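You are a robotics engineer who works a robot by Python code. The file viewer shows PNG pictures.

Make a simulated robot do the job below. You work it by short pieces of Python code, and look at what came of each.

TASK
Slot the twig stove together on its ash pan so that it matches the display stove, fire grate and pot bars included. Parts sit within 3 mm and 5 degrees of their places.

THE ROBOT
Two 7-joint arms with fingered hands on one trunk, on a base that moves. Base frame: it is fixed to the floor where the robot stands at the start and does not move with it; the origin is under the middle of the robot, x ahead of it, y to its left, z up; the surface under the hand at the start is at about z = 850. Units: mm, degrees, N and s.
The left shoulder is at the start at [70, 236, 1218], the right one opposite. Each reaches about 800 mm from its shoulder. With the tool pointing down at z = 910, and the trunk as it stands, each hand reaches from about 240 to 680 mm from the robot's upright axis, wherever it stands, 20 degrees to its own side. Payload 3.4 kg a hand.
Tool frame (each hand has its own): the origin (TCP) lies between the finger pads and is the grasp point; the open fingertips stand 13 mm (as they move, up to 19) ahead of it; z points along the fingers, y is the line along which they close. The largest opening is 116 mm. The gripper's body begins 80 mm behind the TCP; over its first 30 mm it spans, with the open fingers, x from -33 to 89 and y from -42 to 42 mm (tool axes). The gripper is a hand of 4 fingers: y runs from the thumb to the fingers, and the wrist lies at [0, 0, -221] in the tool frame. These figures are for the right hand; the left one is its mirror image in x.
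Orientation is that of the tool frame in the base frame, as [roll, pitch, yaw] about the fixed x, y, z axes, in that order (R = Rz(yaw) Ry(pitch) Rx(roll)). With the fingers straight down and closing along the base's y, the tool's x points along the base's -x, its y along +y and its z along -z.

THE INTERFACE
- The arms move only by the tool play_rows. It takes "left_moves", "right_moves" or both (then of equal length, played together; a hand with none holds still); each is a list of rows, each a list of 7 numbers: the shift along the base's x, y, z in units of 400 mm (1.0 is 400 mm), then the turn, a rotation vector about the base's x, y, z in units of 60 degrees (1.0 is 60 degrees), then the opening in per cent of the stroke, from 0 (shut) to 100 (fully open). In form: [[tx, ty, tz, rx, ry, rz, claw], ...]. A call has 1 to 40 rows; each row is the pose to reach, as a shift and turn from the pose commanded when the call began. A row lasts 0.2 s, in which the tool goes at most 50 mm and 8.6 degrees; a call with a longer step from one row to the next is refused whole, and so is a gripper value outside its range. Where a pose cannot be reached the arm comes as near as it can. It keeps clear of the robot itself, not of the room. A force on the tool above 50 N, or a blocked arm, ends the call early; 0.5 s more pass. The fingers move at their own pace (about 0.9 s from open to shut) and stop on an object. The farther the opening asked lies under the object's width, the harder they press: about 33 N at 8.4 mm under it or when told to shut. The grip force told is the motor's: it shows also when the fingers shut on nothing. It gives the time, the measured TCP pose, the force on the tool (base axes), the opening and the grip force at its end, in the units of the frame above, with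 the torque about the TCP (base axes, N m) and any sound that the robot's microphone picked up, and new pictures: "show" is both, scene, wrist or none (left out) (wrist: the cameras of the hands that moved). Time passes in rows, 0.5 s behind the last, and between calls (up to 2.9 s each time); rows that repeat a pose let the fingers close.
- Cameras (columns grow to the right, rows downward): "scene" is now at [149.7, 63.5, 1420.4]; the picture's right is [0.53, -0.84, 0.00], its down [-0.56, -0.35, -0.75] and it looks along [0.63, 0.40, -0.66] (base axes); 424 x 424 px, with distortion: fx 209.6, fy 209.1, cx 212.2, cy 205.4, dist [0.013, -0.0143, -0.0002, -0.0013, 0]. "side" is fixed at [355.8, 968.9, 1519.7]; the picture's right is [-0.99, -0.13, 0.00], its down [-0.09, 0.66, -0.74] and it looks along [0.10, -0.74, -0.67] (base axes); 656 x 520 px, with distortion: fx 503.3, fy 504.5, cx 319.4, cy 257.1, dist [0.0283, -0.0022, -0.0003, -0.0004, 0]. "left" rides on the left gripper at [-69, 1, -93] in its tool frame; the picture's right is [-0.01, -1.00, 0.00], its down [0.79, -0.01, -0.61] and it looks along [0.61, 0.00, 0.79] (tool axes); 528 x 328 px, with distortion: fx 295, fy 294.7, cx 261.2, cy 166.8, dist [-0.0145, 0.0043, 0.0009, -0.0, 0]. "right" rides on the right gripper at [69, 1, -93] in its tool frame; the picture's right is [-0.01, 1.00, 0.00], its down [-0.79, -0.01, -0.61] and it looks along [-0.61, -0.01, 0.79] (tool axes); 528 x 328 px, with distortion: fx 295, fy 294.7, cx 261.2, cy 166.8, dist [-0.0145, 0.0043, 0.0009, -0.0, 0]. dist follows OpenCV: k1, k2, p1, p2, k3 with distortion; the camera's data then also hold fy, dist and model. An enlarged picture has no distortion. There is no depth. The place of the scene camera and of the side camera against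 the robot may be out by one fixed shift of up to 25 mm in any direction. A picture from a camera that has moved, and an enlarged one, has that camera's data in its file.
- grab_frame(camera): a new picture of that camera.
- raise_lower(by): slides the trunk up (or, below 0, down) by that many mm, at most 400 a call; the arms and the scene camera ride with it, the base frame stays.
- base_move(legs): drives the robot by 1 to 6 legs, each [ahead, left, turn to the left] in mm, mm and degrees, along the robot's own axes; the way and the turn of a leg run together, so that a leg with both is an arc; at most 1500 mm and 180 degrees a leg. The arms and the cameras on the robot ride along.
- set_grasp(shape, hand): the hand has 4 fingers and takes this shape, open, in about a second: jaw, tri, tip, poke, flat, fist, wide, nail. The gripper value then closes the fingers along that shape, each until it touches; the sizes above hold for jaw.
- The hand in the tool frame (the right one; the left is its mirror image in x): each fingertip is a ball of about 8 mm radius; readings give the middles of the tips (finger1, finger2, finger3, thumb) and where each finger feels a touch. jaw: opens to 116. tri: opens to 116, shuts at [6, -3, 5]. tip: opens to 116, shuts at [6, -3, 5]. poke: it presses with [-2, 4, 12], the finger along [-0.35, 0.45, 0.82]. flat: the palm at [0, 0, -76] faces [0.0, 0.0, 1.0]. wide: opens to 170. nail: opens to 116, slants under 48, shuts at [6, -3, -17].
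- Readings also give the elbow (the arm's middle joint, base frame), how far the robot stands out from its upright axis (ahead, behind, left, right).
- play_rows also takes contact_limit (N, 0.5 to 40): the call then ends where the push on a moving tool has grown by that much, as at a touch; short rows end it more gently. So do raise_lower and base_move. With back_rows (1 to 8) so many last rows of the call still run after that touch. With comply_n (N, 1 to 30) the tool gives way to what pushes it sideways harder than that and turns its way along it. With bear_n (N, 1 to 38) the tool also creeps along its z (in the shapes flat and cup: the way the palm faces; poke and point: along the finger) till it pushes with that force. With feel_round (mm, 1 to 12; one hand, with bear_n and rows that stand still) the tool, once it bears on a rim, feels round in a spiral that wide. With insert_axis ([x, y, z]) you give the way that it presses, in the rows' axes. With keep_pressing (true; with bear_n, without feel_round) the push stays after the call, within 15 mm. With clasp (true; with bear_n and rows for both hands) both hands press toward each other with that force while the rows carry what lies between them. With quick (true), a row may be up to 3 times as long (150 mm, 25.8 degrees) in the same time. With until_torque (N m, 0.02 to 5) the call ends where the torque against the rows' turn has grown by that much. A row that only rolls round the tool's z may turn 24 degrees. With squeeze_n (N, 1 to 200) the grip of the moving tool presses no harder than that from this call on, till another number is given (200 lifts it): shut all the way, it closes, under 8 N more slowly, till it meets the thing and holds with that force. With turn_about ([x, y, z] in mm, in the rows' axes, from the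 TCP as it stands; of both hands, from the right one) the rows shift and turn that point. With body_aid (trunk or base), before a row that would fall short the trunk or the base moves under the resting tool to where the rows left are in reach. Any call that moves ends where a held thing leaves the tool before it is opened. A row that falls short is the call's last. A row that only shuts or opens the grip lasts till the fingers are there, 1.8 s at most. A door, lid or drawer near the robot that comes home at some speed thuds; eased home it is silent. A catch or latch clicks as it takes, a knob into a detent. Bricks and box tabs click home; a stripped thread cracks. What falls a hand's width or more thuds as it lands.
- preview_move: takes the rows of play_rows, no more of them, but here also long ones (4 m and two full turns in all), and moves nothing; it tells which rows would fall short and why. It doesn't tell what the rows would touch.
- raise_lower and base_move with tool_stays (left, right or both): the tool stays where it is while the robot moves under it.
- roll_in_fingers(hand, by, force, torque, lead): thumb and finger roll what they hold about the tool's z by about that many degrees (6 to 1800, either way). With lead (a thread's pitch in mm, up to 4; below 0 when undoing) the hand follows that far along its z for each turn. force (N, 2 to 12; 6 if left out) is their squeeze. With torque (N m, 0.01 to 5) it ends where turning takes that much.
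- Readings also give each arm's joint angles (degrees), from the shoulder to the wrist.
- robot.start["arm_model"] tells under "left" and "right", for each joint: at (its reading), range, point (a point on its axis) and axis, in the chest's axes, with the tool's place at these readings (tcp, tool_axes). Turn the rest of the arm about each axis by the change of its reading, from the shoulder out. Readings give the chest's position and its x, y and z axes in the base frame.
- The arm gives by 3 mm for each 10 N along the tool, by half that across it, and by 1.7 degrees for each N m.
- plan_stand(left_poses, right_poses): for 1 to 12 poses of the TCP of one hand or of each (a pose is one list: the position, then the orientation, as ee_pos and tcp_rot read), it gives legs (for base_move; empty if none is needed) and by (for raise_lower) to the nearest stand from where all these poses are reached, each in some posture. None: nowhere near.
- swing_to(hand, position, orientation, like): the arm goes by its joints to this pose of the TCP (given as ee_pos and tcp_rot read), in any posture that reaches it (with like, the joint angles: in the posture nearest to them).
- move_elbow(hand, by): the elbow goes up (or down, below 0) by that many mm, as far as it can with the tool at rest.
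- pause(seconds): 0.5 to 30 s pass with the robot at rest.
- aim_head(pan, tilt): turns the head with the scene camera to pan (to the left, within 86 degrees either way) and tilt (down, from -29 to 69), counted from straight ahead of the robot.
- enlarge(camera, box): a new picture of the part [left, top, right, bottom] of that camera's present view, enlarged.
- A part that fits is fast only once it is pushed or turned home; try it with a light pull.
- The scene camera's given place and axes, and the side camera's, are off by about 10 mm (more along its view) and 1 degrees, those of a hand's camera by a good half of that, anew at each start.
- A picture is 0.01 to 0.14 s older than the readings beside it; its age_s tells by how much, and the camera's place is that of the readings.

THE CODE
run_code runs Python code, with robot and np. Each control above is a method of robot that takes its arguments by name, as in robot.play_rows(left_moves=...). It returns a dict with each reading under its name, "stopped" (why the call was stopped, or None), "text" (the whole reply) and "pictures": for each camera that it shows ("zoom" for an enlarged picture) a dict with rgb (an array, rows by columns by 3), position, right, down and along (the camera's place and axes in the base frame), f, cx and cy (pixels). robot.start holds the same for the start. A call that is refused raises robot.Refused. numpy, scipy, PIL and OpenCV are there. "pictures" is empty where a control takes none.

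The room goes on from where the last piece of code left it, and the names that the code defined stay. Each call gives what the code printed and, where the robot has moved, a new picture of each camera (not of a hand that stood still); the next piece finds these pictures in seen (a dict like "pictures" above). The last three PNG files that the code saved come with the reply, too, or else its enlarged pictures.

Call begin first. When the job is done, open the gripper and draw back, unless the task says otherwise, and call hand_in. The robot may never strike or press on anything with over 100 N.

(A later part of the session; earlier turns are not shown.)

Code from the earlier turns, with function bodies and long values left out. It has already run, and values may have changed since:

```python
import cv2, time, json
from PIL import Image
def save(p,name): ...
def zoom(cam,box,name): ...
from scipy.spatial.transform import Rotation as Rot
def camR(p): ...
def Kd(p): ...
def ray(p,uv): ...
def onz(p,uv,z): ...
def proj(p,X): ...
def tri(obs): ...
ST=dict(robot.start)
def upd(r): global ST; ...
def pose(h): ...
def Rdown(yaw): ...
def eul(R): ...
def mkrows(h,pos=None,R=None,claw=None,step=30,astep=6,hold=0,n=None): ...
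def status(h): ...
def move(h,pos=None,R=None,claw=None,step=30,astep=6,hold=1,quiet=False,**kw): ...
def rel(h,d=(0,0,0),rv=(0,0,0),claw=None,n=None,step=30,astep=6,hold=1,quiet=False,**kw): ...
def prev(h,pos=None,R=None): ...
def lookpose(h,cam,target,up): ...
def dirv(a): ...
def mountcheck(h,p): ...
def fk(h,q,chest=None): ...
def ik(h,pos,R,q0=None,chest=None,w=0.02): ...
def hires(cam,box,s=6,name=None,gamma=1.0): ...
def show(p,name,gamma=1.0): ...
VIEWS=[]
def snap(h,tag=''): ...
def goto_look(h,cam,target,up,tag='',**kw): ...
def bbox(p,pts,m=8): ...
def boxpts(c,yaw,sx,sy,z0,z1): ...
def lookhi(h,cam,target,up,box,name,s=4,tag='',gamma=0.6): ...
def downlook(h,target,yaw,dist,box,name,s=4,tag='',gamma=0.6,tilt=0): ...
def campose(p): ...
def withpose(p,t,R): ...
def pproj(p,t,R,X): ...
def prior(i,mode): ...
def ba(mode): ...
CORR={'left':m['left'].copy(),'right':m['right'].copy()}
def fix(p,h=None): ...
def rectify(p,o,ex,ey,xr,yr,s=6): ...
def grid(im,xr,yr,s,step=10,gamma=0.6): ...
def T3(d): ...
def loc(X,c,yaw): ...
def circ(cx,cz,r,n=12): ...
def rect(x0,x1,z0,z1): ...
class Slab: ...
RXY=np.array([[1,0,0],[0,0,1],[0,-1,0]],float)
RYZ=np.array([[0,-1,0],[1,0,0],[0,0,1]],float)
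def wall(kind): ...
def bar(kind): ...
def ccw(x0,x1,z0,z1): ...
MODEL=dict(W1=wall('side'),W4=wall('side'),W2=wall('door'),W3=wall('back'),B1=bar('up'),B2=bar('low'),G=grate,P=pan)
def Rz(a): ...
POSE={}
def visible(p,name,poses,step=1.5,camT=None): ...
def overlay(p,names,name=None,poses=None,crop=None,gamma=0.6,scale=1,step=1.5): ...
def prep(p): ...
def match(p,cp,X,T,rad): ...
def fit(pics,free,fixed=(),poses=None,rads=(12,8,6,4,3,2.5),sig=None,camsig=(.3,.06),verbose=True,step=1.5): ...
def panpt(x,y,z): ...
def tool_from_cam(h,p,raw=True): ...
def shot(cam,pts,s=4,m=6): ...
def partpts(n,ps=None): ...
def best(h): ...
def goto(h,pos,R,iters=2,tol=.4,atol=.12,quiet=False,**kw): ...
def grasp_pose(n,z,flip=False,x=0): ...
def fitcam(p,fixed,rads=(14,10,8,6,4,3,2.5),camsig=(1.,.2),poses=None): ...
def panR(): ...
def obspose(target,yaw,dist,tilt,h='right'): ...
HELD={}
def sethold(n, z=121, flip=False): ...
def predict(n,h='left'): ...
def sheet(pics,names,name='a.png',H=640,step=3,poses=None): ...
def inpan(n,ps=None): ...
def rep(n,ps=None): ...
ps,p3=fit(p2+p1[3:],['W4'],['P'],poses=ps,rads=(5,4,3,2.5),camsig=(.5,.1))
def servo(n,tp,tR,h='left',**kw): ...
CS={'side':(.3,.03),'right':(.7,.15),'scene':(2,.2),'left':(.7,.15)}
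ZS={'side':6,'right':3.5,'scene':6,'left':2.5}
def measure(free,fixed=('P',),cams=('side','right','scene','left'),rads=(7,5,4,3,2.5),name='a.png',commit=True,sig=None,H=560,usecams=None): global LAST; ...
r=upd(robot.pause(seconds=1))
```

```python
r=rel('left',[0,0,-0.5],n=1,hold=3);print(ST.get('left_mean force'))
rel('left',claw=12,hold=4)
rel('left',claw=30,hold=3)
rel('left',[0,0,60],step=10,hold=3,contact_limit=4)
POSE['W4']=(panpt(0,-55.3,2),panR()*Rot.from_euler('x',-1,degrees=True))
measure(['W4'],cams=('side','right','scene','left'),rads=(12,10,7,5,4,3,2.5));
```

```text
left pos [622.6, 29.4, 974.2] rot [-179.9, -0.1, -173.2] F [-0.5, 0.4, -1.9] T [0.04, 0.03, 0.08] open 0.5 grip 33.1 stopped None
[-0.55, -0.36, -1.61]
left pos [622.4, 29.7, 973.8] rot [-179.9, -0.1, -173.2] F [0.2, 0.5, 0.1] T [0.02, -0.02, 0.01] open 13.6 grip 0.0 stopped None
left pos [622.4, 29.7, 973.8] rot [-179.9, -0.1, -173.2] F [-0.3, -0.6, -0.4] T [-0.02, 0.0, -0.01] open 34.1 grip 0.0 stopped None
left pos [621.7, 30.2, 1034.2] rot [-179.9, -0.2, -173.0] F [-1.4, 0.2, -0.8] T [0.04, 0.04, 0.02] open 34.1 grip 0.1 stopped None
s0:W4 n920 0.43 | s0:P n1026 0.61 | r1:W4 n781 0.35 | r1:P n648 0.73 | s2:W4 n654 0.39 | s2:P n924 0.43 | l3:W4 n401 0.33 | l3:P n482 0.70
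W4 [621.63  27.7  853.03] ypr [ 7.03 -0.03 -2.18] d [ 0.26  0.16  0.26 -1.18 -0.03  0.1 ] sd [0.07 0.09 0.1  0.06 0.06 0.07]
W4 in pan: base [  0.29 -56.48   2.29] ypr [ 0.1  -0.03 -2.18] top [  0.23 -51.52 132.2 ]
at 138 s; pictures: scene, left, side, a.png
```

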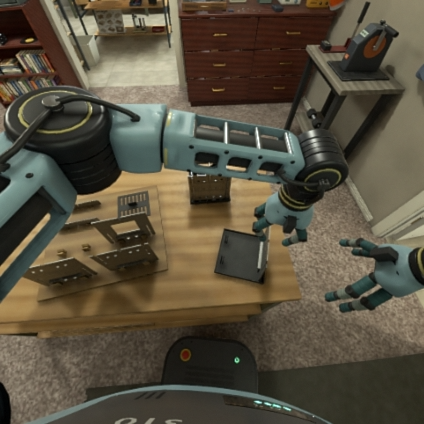

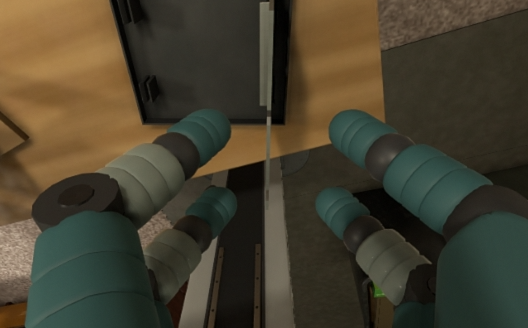

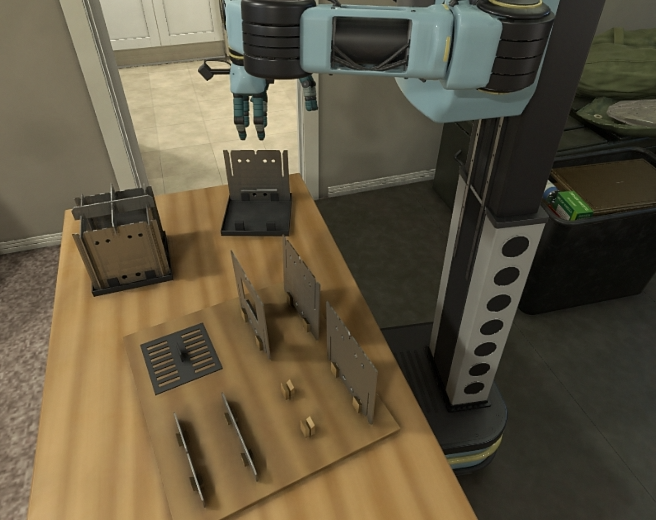

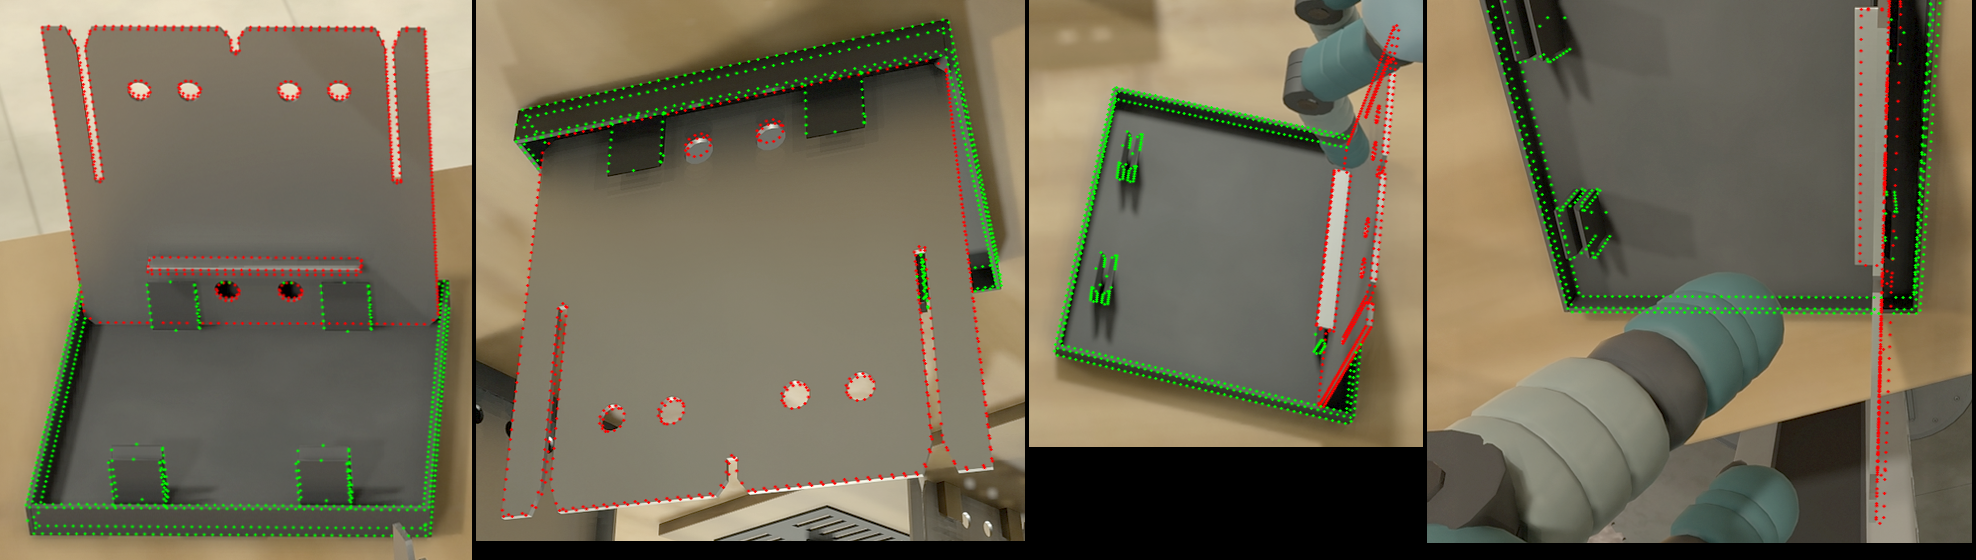

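```python
def _samples(s,cam,step):
    c=s.R.T@(cam-s.o);P=[];T=[];sg=1 if c[1]>0 else -1;inside=abs(c[1])<s.t/2
    for poly in s.polys:
        n=len(poly);vis=[]
        for i in range(n):
            a,b=poly[i],poly[(i+1)%n];d=b-a;L=np.linalg.norm(d);d=d/L;nr=np.array([d[1],-d[0]])
            v=(np.array([c[0],c[2]])-a)@nr>0;vis.append(v)
            k=max(1,int(round(L,0)/step));u=(np.arange(k)+.5)/k
            for y in ([sg,-sg] if v else ([] if inside else [sg])):
                q=a+np.outer(u*L,d);P.append(np.c_[q[:,0],np.full(k,y*s.t/2),q[:,1]]);T.append(np.tile([d[0],0,d[1]],(k,1)))
        if n!=12:
            k=max(1,int(round(s.t)/step));ys=((np.arange(k)+.5)/k-.5)*s.t
            for i in range(n):
                if vis[i]!=vis[i-1] or (vis[i] and k>2): P.append(np.c_[np.full(k,poly[i][0]),ys,np.full(k,poly[i][1])]);T.append(np.tile([0,1,0],(k,1)))
    return np.vstack(P)@s.R.T+s.o,np.vstack(T)@s.R.T
def _blocks(s,cam,X):
    c=s.R.T@(cam-s.o);Y=(X-s.o)@s.R;out=np.zeros(len(X),bool);D=Y-c;L=np.linalg.norm(D,axis=1)
    for y in np.linspace(-s.t/2+.12,s.t/2-.12,max(3,int(s.t/.7))):
        with np.errstate(all='ignore'): l=(y-c[1])/D[:,1]
        ok=np.isfinite(l)&(l>0)&((1-l)*L>0.4);l=np.where(ok,l,0)
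        q=np.round(((c+D*l[:,None])[:,[0,2]]-s.mn)*8).astype(int)
        ok&=(q[:,0]>=0)&(q[:,1]>=0)&(q[:,0]<s.mask.shape[1])&(q[:,1]<s.mask.shape[0])
        out[ok]|=s.mask[q[ok,1],q[ok,0]]>0
    return out
Slab.samples=_samples;Slab.blocks=_blocks
def mkpan(v):
    o,i,hh,fl,cx,cw,cy,g,jo,ct,ck=v
    m=[Slab(ccw(-o,o,-o,o),[rect(-i,i,-i,i)],t=hh,R=RXY,o=(0,0,hh/2)),Slab(ccw(-i,i,-i,i),t=fl,R=RXY,o=(0,0,fl/2))]
    for x in(-cx,cx):
        for y in(-cy,cy):
            m+=[Slab([(y+g,fl),(y+jo,fl),(y+jo,ct),(y+g,ck)],t=cw,R=RYZ,o=(x,0,0)),Slab([(y-jo,fl),(y-g,fl),(y-g,ck),(y-jo,ct)],t=cw,R=RYZ,o=(x,0,0))]
    return m
pv=np.array([70.9,69,12,2,33,18,55,1.3,4.3,24.2,17.])
pviews=[dict(VIEWS[i]['c']) for i in(2,3,4,12,13,14,15)]
def fitpan(pv,pose0,pviews,rads=(5,4,3,2.5,2)):
    x=np.zeros(len(pv)+4+6*len(pviews));cams0=[campose(p) for p in pviews];npar=len(pv)
    pw=1/np.r_[np.full(npar,1.),1,1,1,.5,np.tile([.5,.5,.5,.1,.1,.1],len(pviews))]
    y0=pose0[1].as_euler('ZYX',degrees=True)[0]
    def un(x): return pv+x[:npar],(pose0[0]+x[npar:npar+3],Rz(y0+x[npar+3])),[(t+x[npar+4+6*k:npar+7+6*k],Rot.from_rotvec(x[npar+7+6*k:npar+10+6*k],degrees=True)*R) for k,(t,R) in enumerate(cams0)]
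    for rad in rads:
        v,po,cs=un(x);mod=mkpan(v);mods=[mkpan(v+.01*e) for e in np.eye(npar)];Ms=[];x0=x.copy()
        for k,p in enumerate(pviews):
            cl=po[1].inv().apply(cs[k][0]-po[0]);S0=[s.samples(cl,1.5) for s in mod];Pl=np.vstack([a for a,b in S0]);Tl=np.vstack([b for a,b in S0])
            D=[]
            for m_ in mods:
                Pm=[s.samples(cl,1.5)[0] for s in m_];D.append(np.vstack([(a-b[0])/.01 if a.shape==b[0].shape else 0*b[0] for a,b in zip(Pm,S0)]))
            D=np.stack(D,2);ok=np.abs(D).max((1,2))<3
            for s in mod: ok&=~s.blocks(cl,Pl)
            Pl,Tl,D=Pl[ok],Tl[ok],D[ok];ok,tg,nr,w=match(p,cs[k],po[1].apply(Pl)+po[0],po[1].apply(Tl),rad);Ms.append((Pl[ok],D[ok],tg[ok],nr[ok],w[ok]))
        def res(x):
            v,po,cs=un(x);return [((pproj(pviews[k],*cs[k],po[1].apply(Pl+D@(x-x0)[:npar])+po[0])-tg)*nr).sum(1) for k,(Pl,D,tg,nr,w) in enumerate(Ms)]
        W0=np.concatenate([m[4] for m in Ms])
        for it in range(3):
            r0=np.concatenate(res(x));J=np.stack([(np.concatenate(res(x+1e-3*e))-r0)/1e-3 for e in np.eye(len(x))],1);w=W0/(1+(r0/max(rad/3,.7))**2)/9
            x=x-np.linalg.solve(J.T@(J*w[:,None])+np.diag(pw**2),J.T@(w*r0)+pw**2*x)
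    print([round(float(np.median(abs(r))),2) for r in res(x)]);print(x[npar+4:].reshape(-1,6));return un(x)
v,po,cs=fitpan(pv,POSE['P'],pviews);print(v,po[0],po[1].as_euler('ZYX',degrees=True))
MODEL['P']=mkpan(v)
overlay(withpose(pviews[4],*cs[4]),['P'],'a.png',poses={'P':po},crop=True,step=3);
```

```text
[0.32, 0.27, 0.3, 0.35, 0.29, 0.3, 0.22]
[[-0.09  0.27  0.11 -0.04  0.05 -0.04]
 [ 0.15 -0.22  0.25  0.02  0.07  0.07]
 [ 0.03 -0.04  0.05  0.    0.03  0.08]
 [-0.04 -0.33 -0.23  0.05  0.02  0.02]
 [ 0.1   0.46  0.27 -0.01  0.08 -0.04]
 [ 0.   -0.07 -0.    0.01  0.01 -0.05]
 [-0.11 -0.   -0.12  0.01  0.06 -0.06]]
[71.13 69.34 12.75  2.47 33.09 18.03 55.19  1.37  4.28 24.9  21.09] [614.38  83.49 849.42] [6.93 0.   0.  ]
at 138 s; pictures: a.png
```

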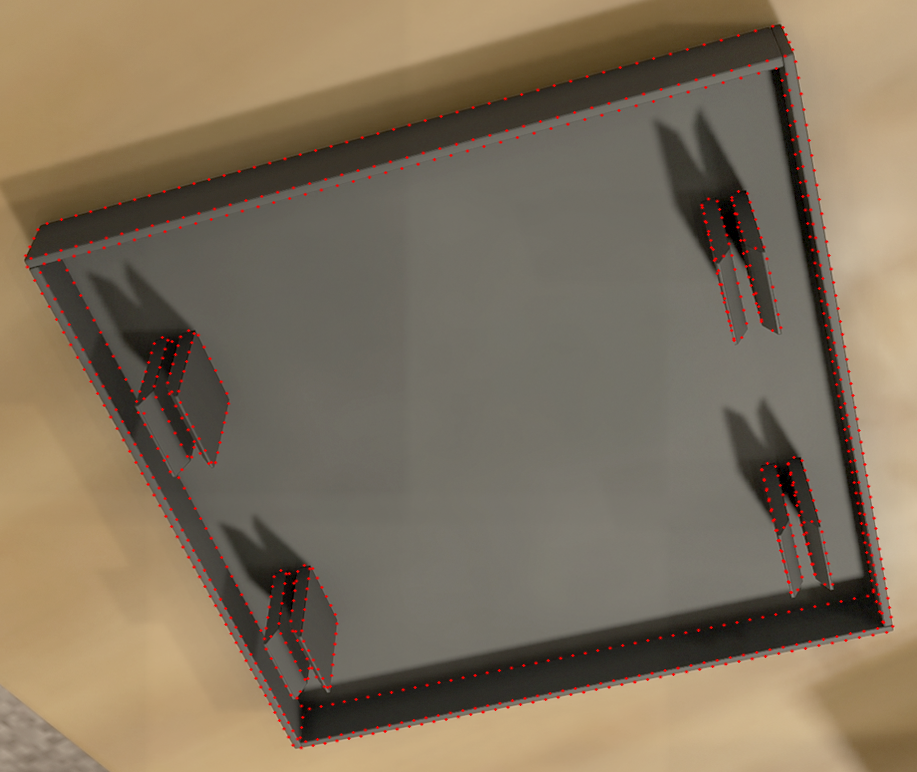

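```python
POSE['P']=po
for k,(i,h) in enumerate(((14,'side'),)):
    t,R=campose(VIEWS[i]['hi']);t2,R2=cs[5]; CORR[h]=np.r_[R.inv().apply(t2-t),(R.inv()*R2).as_rotvec(degrees=True)]
POSE['W4']=(panpt(0.3,-55.5,3),panR()*Rot.from_euler('x',-2.2,degrees=True))
measure(['W4'],cams=('side','right','scene','left'),rads=(5,4,3,2.5,2));
for p in LAST:
    t,R=campose(p);t0_,R0_=campose(fix(robot.grab_frame(camera=p['cam'])['pictures'][p['cam']],p['cam']));print(p['cam'],t-t0_,(R*R0_.inv()).as_rotvec(degrees=True))
```

```text
s0:W4 n870 0.39 | s0:P n1139 0.26 | r1:W4 n762 0.39 | r1:P n652 0.33 | s2:W4 n365 0.74 | s2:P n865 0.28 | l3:W4 n268 0.19 | l3:P n530 0.21
W4 [621.43  27.8  852.62] ypr [ 6.95 -0.02 -2.17] d [-0.06 -0.67  0.17  0.03 -0.02  0.02] sd [0.06 0.08 0.09 0.07 0.06 0.07]
W4 in pan: base [  0.27 -56.13   3.2 ] ypr [ 0.02 -0.02 -2.17] top [  0.21 -51.21 133.11]
side [ 0.01 -0.07 -0.04] [ 0.   -0.01 -0.  ]
right [ 0.94  0.14 -0.05] [-0.03 -0.01  0.13]
scene [ 0.79  0.04 -0.01] [-0.03 -0.02 -0.05]
left [-0.63 -1.67  0.13] [-0.03  0.2   0.06]
at 138 s; pictures: a.png
```

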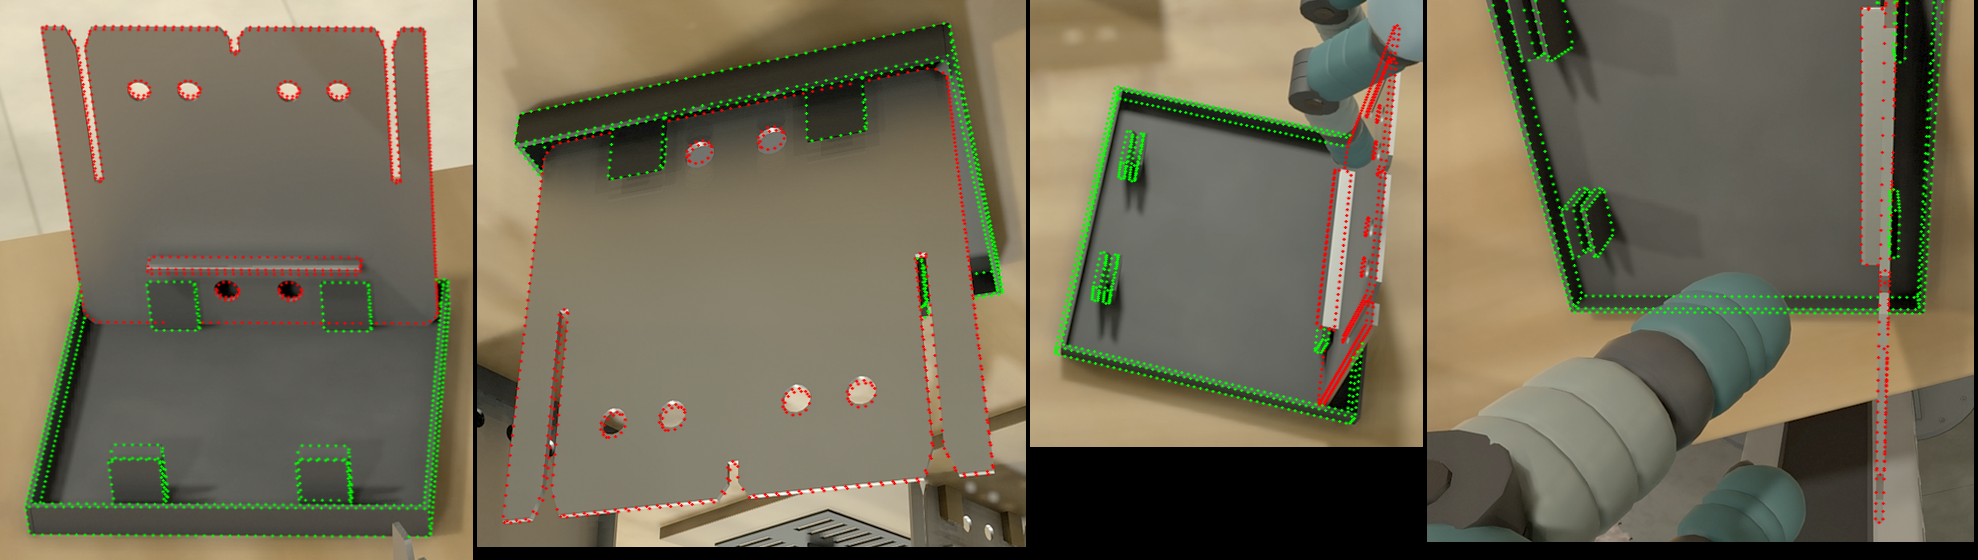

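```python
ims=[overlay(LAST[2],['W4','P'],None,crop=True,scale=2,step=4),overlay(LAST[3],['W4','P'],None,crop=True,step=4)]
Hm=max(i.shape[0] for i in ims);Image.fromarray(np.hstack([np.pad(i,((0,Hm-i.shape[0]),(0,4),(0,0))) for i in ims])).save('a.png')
for p in LAST: print(p['cam'],p['rgb'].shape,p['f'],p['cx'],p['cy'],panR().inv().apply(p['position']-POSE['P'][0]))
for b in ([215,200,285,270],[225,215,295,285],[230,220,300,290]):
    z=robot.enlarge(camera='scene',box=b)['pictures']['zoom'];print(b,z['f'],z['cx'],z['cy'],z['position'],z['along'])
```

```text
side (599, 656, 3) 3022.5 709.7 687.5 [-139.52  893.4   668.95]
right (551, 560, 3) 1029.5 301.9 303.0411284840245 [ -84.64 -298.91  225.28]
scene (473, 432, 3) 1256.5 28.9 -33.6 [-235.13   38.21  618.69]
left (542, 556, 3) 728.3 446.1 416.3 [ 74.47 -46.64 271.95]
[215, 200, 285, 270] 1265.9 -16.6 32.8 [ 364.1   93.2 1465.7] [ 0.51  0.19 -0.84]
[225, 215, 295, 285] 1267.5 -77.3 -58.1 [ 364.1   93.2 1465.7] [ 0.51  0.19 -0.84]
[230, 220, 300, 290] 1267.5 -107.3 -88.4 [ 364.1   93.2 1465.7] [ 0.51  0.19 -0.84]
at 138 s; pictures: a.png
```

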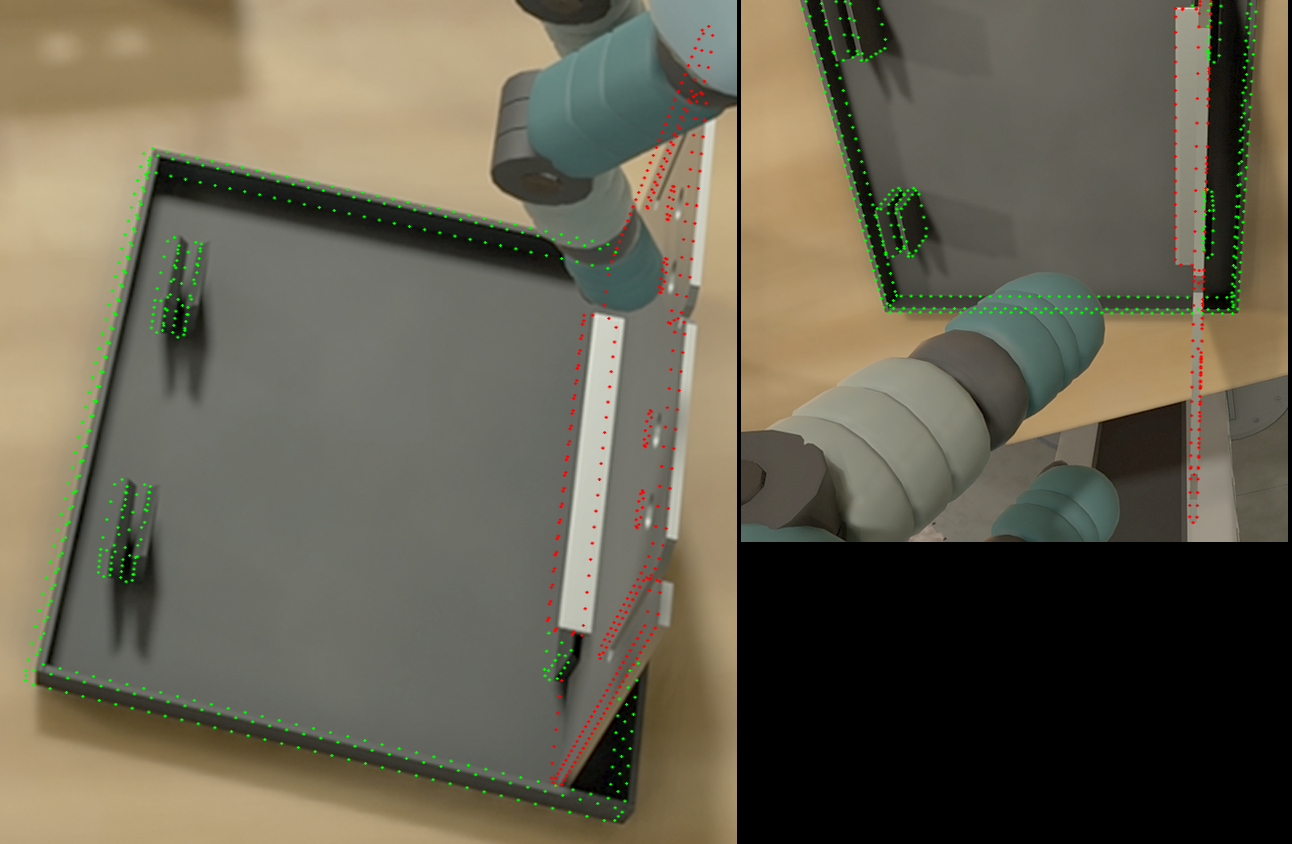

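```python
def edgeinfo(p,cp,X,T):
    prep(p);uv=pproj(p,*cp,X);d=pproj(p,*cp,X+T*.1)-uv;dl=np.linalg.norm(d,axis=1);d=d/np.maximum(dl,1e-9)[:,None];nr=np.c_[-d[:,1],d[:,0]]
    H,W=p['rgb'].shape[:2];ok=(uv[:,0]>4)&(uv[:,1]>4)&(uv[:,0]<W-5)&(uv[:,1]<H-5)&(dl>0.05)
    ok[ok]&=~p['bad'][uv[ok,1].astype(int),uv[ok,0].astype(int)];return ok,uv,nr
def profile(p,uv,nr,R):
    ss=np.arange(-R,R+.01,.5);Q=(uv[:,None,:]+nr[:,None,:]*ss[None,:,None]).astype(np.float32)
    g=cv2.remap(p['gx'],Q[...,0],Q[...,1],cv2.INTER_LINEAR)*nr[:,0,None,None]+cv2.remap(p['gy'],Q[...,0],Q[...,1],cv2.INTER_LINEAR)*nr[:,1,None,None]
    g=np.linalg.norm(g,axis=2);return g/(g+6)
def worldXT(p,names,poses,step=1.5):
    XT=[]
    for n in names:
        Pl,Tl=visible(p,n,poses,step)
        if len(Pl): XT.append((poses[n][1].apply(Pl)+poses[n][0],poses[n][1].apply(Tl)))
    return (np.vstack([a for a,b in XT]),np.vstack([b for a,b in XT])) if XT else (np.zeros((0,3)),np.zeros((0,3)))
def coarsecam(p,fixed,poses=None,R=12):
    X,T=worldXT(p,fixed,poses or POSE);cp=campose(p)
    if len(X)<30: return p
    ok,uv,nr=edgeinfo(p,cp,X,T);uv,nr=uv[ok],nr[ok]
    if len(uv)<30: return p
    G=profile(p,uv,nr,R*1.5)
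    a=np.arange(-R,R+.1,1.);D=np.stack(np.meshgrid(a,a),-1).reshape(-1,2)
    j=np.round((D@nr.T+R*1.5)*2).astype(int).clip(0,G.shape[1]-1);sc=G[np.arange(len(uv))[None,:],j].mean(1)*(1-.1*(D**2).sum(1)/R**2);d=D[sc.argmax()]
    c=uv.mean(0);v0=np.r_[(c-[p['cx'],p['cy']])/p['f'],1];v1=np.r_[(c+d-[p['cx'],p['cy']])/p['f'],1]
    dR=Rot.align_vectors([v0],[v1])[0];return withpose(p,cp[0],cp[1]*dR)
def coarsepart(pics,n,poses,R=3.,st=.4):
    a=np.arange(-R,R+.01,st);D=np.stack(np.meshgrid(a,a,a),-1).reshape(-1,3);sc=np.zeros(len(D));N=0
    for p in pics:
        X,T=worldXT(p,[n],poses,2.5);cp=campose(p)
        if len(X)<10: continue
        ok,uv,nr=edgeinfo(p,cp,X,T);X,uv,nr=X[ok],uv[ok],nr[ok]
        if len(X)<10: continue
        J=np.stack([((pproj(p,*cp,X+e*.1)-uv)*nr).sum(1)/.1 for e in np.eye(3)],1);RR=float(np.ceil(min(60,np.abs(J).sum(1).max()*R)));G=profile(p,uv,nr,RR)
        j=np.round((D@J.T+RR)*2).astype(int).clip(0,G.shape[1]-1);sc+=G[np.arange(len(uv))[None,:],j].sum(1);N+=len(uv)
    d=D[(sc*(1-.05*(D**2).sum(1)/R**2)).argmax()];return d
def measure(free,fixed=('P',),cams=('side','right','scene','left'),rads=(5,4,3,2.5,2),name='a.png',commit=True,sig=None,H=560,R=3.,reuse=False,showonly=None):
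    global LAST,RAW
    import io,contextlib
    pts=np.vstack([partpts(n) for n in list(free)+list(fixed)])
    if not reuse: RAW=[shot(c,pts,ZS[c]) for c in cams]
    for p in RAW: prep(p)
    with contextlib.redirect_stdout(io.StringIO()):
        p1=[fitcam(p if p['cam']=='side' else coarsecam(p,fixed),fixed,rads=(4,3,2.5),camsig=CS[p['cam']]) for p in RAW if p['cam'] in cams]
    ps=dict(POSE)
    if R:
        for n in free:
            d=coarsepart(p1,n,ps,R,R/7.5);ps[n]=(ps[n][0]+d,ps[n][1])
    ps,p2=fit(p1,free,fixed,poses=ps,rads=rads,camsig=(.5,.1),sig=sig,verbose=True)
    for n in free: rep(n,ps[n])
    if commit: POSE.update(ps)
    LAST=p2
    if name: sheet([p for p in p2 if not showonly or p['cam'] in showonly],list(free)+list(fixed),name,poses=ps,H=H)
    return ps
measure(['W4'],H=500);
```

```text
s0:W4 n909 0.47 | s0:P n1131 0.25 | r1:W4 n762 0.41 | r1:P n672 0.33 | s2:W4 n682 0.43 | s2:P n998 0.19 | l3:W4 n234 0.47 | l3:P n519 0.21
W4 [621.44  27.97 852.61] ypr [ 6.92 -0.04 -2.15] d [ 0.19 -0.08  0.18  0.02 -0.02 -0.03] sd [0.06 0.08 0.09 0.06 0.06 0.07]
W4 in pan: base [  0.31 -55.96   3.18] ypr [-0.01 -0.04 -2.15] top [  0.22 -51.08 133.09]
at 138 s; pictures: a.png
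```

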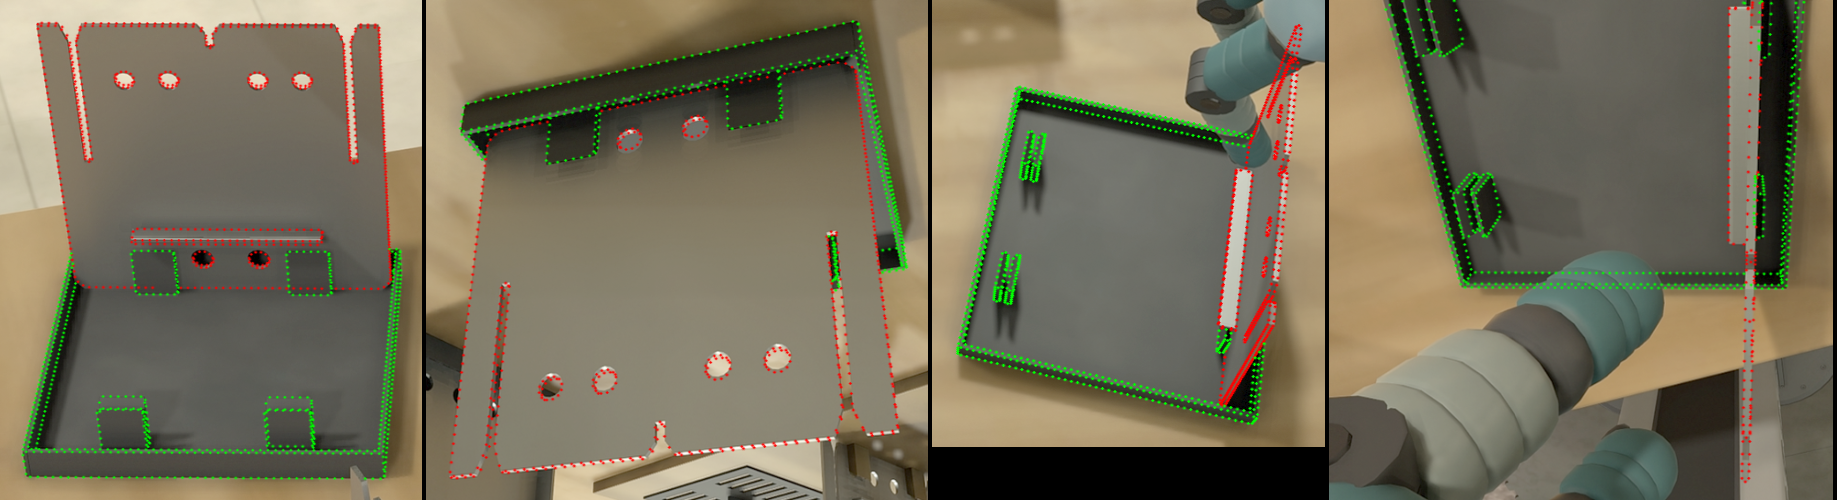

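```python
def safe(h,pos,R,**kw):
    t=robot.preview_move(**{h+'_moves':mkrows(h,pos,R)})['text']
    if not t.startswith('every row is in reach'): raise RuntimeError(t)
    r=move(h,pos,R,**kw)
    if r['stopped']: raise RuntimeError(r['stopped'])
    return r
gp,gR=grasp_pose('W1',122,flip=True)
safe('left',panpt(0,-40,240),Rdown(7))
safe('left',gp+[0,0,100],gR);print(ST['left_joint angles'])
safe('left',gp+gR.apply([0,0,-30]),gR,hold=3);print(ST['left_joint angles'])
def locate_tool(fixed,h='left',name=None,s=2.2):
    p=fix(hires(h,[0,0,528,328],s));p=fitcam(coarsecam(p,fixed),fixed,rads=(5,4,3,2.5,2),camsig=(.8,.15))
    if name: overlay(p,fixed,name,step=3,scale=.8)
    return tool_from_cam(h,p,False)
tt,RT=locate_tool(['W1','W2','W3','G'],name='a.png');print('tool in grasp frame',gR.inv().apply(tt-gp),(gR.inv()*RT).as_rotvec(degrees=True))
```

```text
left pos [621.5, 45.2, 1088.4] rot [-179.8, 0.0, -173.2] F [-0.3, -0.1, 1.1] T [-0.04, 0.02, 0.0] open 34.1 grip 0.0 stopped None
left pos [472.7, 364.8, 1081.7] rot [178.3, 0.4, 124.6] F [-0.2, 0.0, -1.2] T [-0.03, -0.01, 0.0] open 34.1 grip 0.0 stopped None
[99.3, 77.7, -97.3, 140.7, -90.9, 88.0, -97.5]
left pos [473.4, 364.4, 1010.7] rot [178.6, -0.3, 124.3] F [0.2, 1.2, -0.7] T [0.0, 0.01, 0.01] open 34.1 grip 0.0 stopped None
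[89.5, 75.0, -103.6, 138.1, -104.0, 79.9, -96.4]
fitcam left [-1.13  1.62 -0.45 -0.14 -0.19  0.04] n 2000 med 0.38
tool in grasp frame [  0.94  -1.22 -29.83] [0.05 0.25 0.1 ]
at 144 s; pictures: scene, left, side, a.png
```

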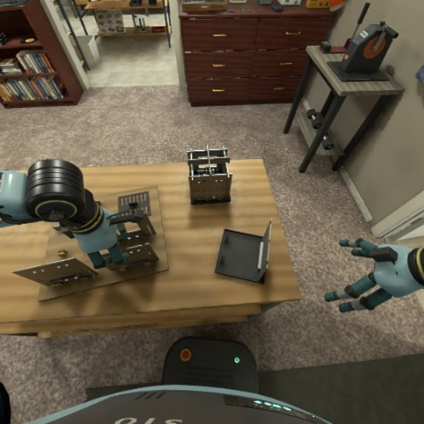

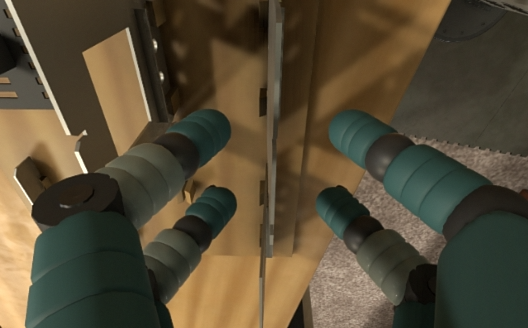

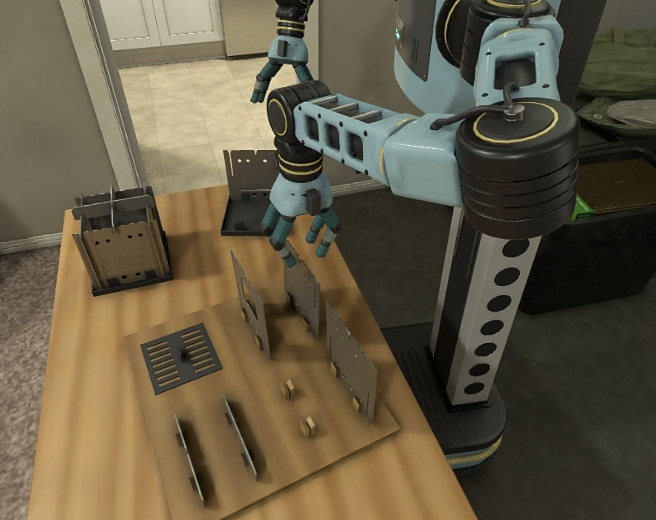

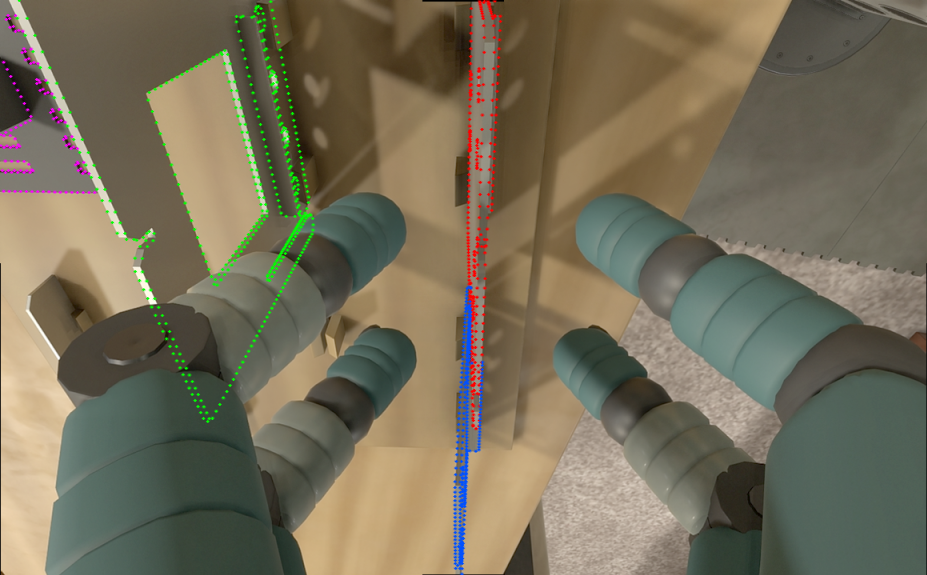

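```python
def take(n,gp,gR,tt,RT,lift=150):
    r=rel('left',gp-tt,(gR*RT.inv()).as_rotvec(degrees=True),step=8,hold=2,contact_limit=4)
    assert not r['stopped']
    rel('left',claw=10,hold=2,quiet=True)
    rel('left',claw=0,hold=8); print(ST['left_fingertips'],ST.get('left_touch'))
    assert ST.get('left_touch') is not None and ST['left_opening']<4
    up=POSE[n][1].apply([0,0,1])
    r=rel('left',up*30,step=5,hold=3,contact_limit=10); print(ST['left_mean force'])
    assert not r['stopped']
    rel('left',[0,0,lift-30],step=20,hold=4); print(ST['left_mean force'],ST['left_fingertips'],ST.get('left_touch'))
take('W1',gp,gR,tt,RT,155)
sethold('W1',121,flip=True)
```

```text
left pos [473.3, 365.5, 980.5] rot [178.5, -0.1, 124.3] F [-0.1, 0.1, -0.8] T [0.01, 0.0, 0.01] open 34.1 grip 0.0 stopped None
left pos [475.3, 366.1, 979.8] rot [178.5, -0.1, 124.2] F [0.5, -0.7, -0.7] T [0.02, 0.02, -0.05] open 0.0 grip 33.0 stopped None
[[-18.9, 5.5, 4.2], [19.0, 6.0, 4.3], [18.7, -4.7, 3.4], [-19.1, -4.5, 3.4]] [[-19.1, 2.5, 3.1], [18.9, 2.5, 4.2], [19.0, 0.4, 4.0], [-19.5, -0.2, 4.5]]
left pos [474.4, 365.4, 1011.5] rot [178.4, -0.1, 124.4] F [0.1, 0.4, -2.4] T [-0.01, 0.03, 0.02] open 0.0 grip 32.9 stopped None
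[0.13, -0.17, -2.38]
left pos [474.3, 365.3, 1134.4] rot [178.2, -0.2, 124.4] F [0.2, -0.1, -3.2] T [0.01, 0.0, 0.02] open 0.0 grip 33.2 stopped None
[-0.03, 0.29, -2.36] [[-18.9, 5.5, 4.2], [19.0, 6.0, 4.3], [18.7, -4.7, 3.4], [-19.1, -4.5, 3.4]] [[-18.8, 2.0, 4.2], [19.3, 1.4, 4.5], [18.6, 0.1, 4.5], [-19.3, -0.2, 3.9]]
at 155 s; pictures: scene, left, side
```

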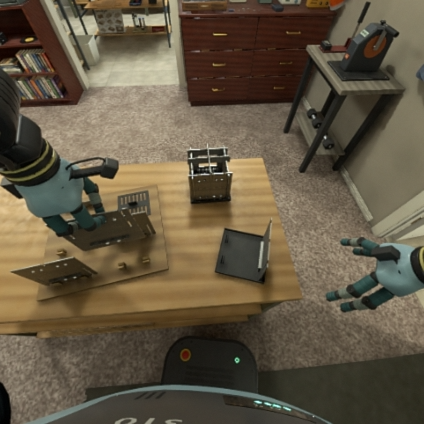

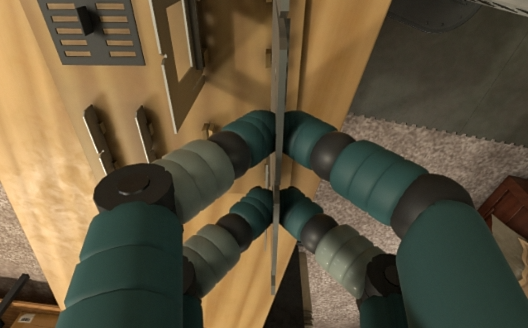

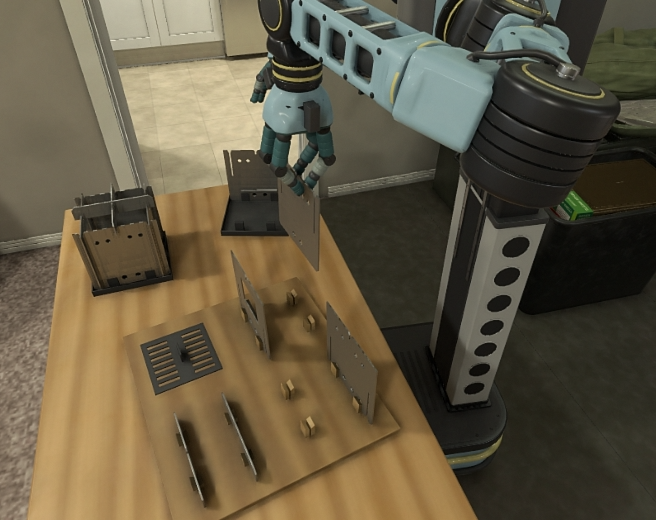

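```python
op,oR=obspose(panpt(0,20,60),152,370,-15);print(op)
safe('right',[680,-170,1090],Rdown(115)*Rot.from_euler('y',-15,degrees=True))
safe('right',op,oR,hold=2);print(ST['right_joint angles'])
safe('left',panpt(0,70,285),Rdown(6.9),step=25,astep=5); print(ST['left_joint angles'])
safe('left',panpt(0,56,175),Rdown(6.9),step=20,hold=3)
predict('W1');rep('W1')
measure(['W1'],['P','W4'],H=500);
```

```text
[ 790.41    7.   1063.91]
right pos [678.6, -172.2, 1089.0] rot [179.9, 15.2, -65.0] F [0.3, -0.4, -0.5] T [0.01, 0.01, 0.0] open 115.7 grip 0.2 stopped None
right pos [793.5, 9.5, 1063.5] rot [179.7, 15.2, -27.9] F [0.9, 0.2, -0.1] T [-0.04, 0.02, 0.01] open 115.7 grip 0.1 stopped None
[76.9, 31.6, -67.2, 65.7, -93.1, 102.0, -14.0]
left pos [605.6, 152.3, 1135.6] rot [179.9, -0.2, -172.7] F [0.0, 0.0, -2.5] T [-0.01, -0.01, -0.01] open 0.0 grip 33.3 stopped None
[105.8, 18.7, -94.0, 102.0, -77.1, 88.0, -15.3]
left pos [607.7, 139.7, 1026.1] rot [179.9, -0.2, -173.2] F [-0.2, 0.0, -1.9] T [0.02, -0.03, 0.03] open 0.0 grip 32.9 stopped None
W1 in pan: base [ 0.35 56.2  55.64] ypr [179.95  -0.21  -0.21] top [  0.83  55.73 185.64]
s0:W1 n814 0.54 | s0:P n920 0.27 | s0:W4 n265 0.30 | r1:W1 n873 0.24 | r1:P n850 0.22 | r1:W4 n683 0.39 | s2:W1 n417 0.45 | s2:P n732 0.30 | s2:W4 n794 0.41 | l3:W1 n194 0.65 | l3:P n498 0.36 | l3:W4 n408 0.61
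W1 [608.3  138.33 904.62] ypr [-173.26   -0.02    0.4 ] d [ 0.11 -0.29 -0.25  0.61  0.19 -0.14] sd [0.06 0.07 0.09 0.05 0.06 0.05]
W1 in pan: base [ 0.58 55.18 55.2 ] ypr [179.81  -0.02   0.4 ] top [  0.63  56.09 185.19]
at 165 s; pictures: scene, right, left, side, a.png
```

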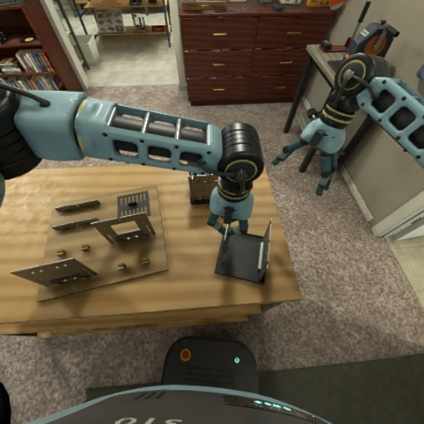

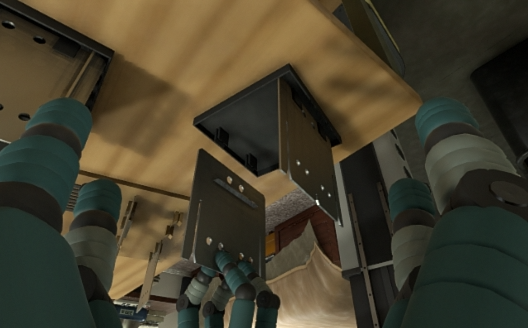

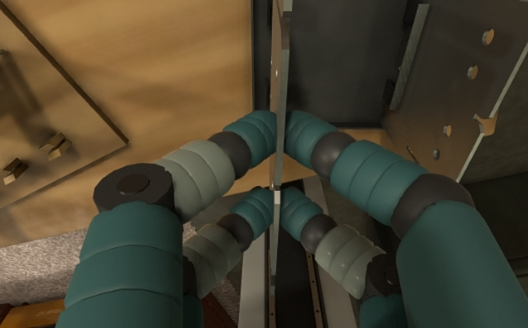

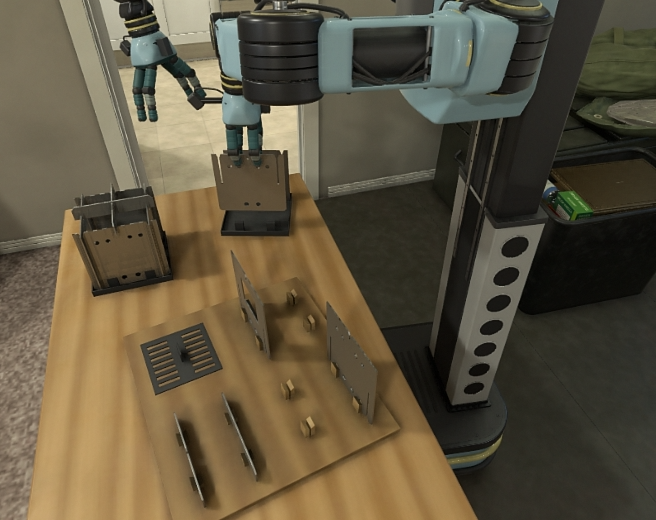

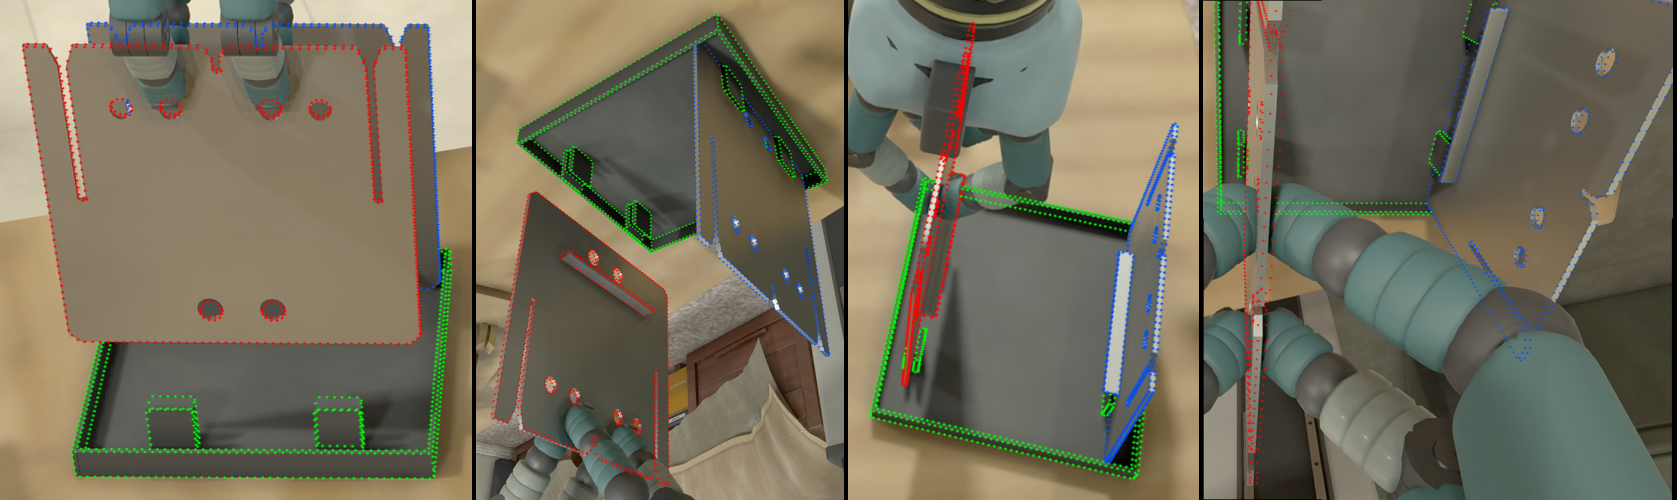

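```python
servo('W1',[0.25,55.2,31],Rz(180),contact_limit=3)
measure(['W1'],['P','W4'],cams=('side','right','scene'),name=None,R=1.5)
t,R=inpan('W1');assert abs(t[1]-55.2)<1 and abs(t[0])<1
r=servo('W1',[0.25,55.2,13],Rz(180),contact_limit=3,step=2)
if not r['stopped']:
    r=servo('W1',[0.25,55.2,4.5],Rz(180),contact_limit=3,step=1.5)
measure(['W1'],['P','W4'],cams=('side','right','scene'),R=1.5,H=450);
```

```text
shift [ -0.27  -0.86 -24.19] turn [0.4  0.03 0.19]
left pos [607.3, 137.9, 1000.8] rot [179.8, -0.1, -173.3] F [0.4, -0.8, -2.5] T [-0.04, -0.03, 0.02] open 0.0 grip 32.8 stopped None
meanF [-0.03, -0.04, -2.72]
s0:W1 n833 0.56 | s0:P n862 0.34 | s0:W4 n363 0.37 | r1:W1 n802 0.29 | r1:P n729 0.26 | r1:W4 n690 0.40 | s2:W1 n401 0.28 | s2:P n596 0.16 | s2:W4 n773 0.39
W1 [607.06 137.28 880.61] ypr [-173.3     0.05    0.37] d [-0.07  0.13  0.09  0.37  0.05 -0.24] sd [0.07 0.08 0.1  0.07 0.06 0.06]
W1 in pan: base [-0.78 54.28 31.19] ypr [179.76   0.05   0.37] top [ -0.89  55.13 161.19]
shift [  1.11   0.27 -18.19] turn [0.36 0.09 0.24]
left pos [607.9, 138.2, 984.6] rot [179.1, -0.1, -172.6] F [-0.3, -0.5, -2.7] T [0.02, 0.02, 0.01] open 0.0 grip 33.1 stopped None
meanF [0.09, 0.12, -2.52]
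shift [ 0.   0.  -8.5] turn [0. 0. 0.]
left pos [606.8, 138.7, 975.4] rot [179.0, -0.1, -172.7] F [0.2, -0.6, -2.9] T [-0.02, -0.01, 0.04] open 0.0 grip 33.6 stopped None
meanF [0.01, 0.36, -2.6]
s0:W1 n770 0.55 | s0:P n609 0.28 | s0:W4 n512 0.38 | r1:W1 n758 0.24 | r1:P n654 0.30 | r1:W4 n683 0.40 | s2:W1 n446 0.33 | s2:P n497 0.14 | s2:W4 n803 0.39
W1 [607.71 138.77 853.27] ypr [-173.     -0.02   -0.25] d [-0.11 -0.07 -0.15 -0.25 -0.02  0.07] sd [0.07 0.09 0.11 0.07 0.07 0.07]
W1 in pan: base [ 0.05 55.68  3.85] ypr [-179.93   -0.02   -0.25] top [  0.09  55.12 133.85]
at 172 s; pictures: scene, left, side, a.png
```

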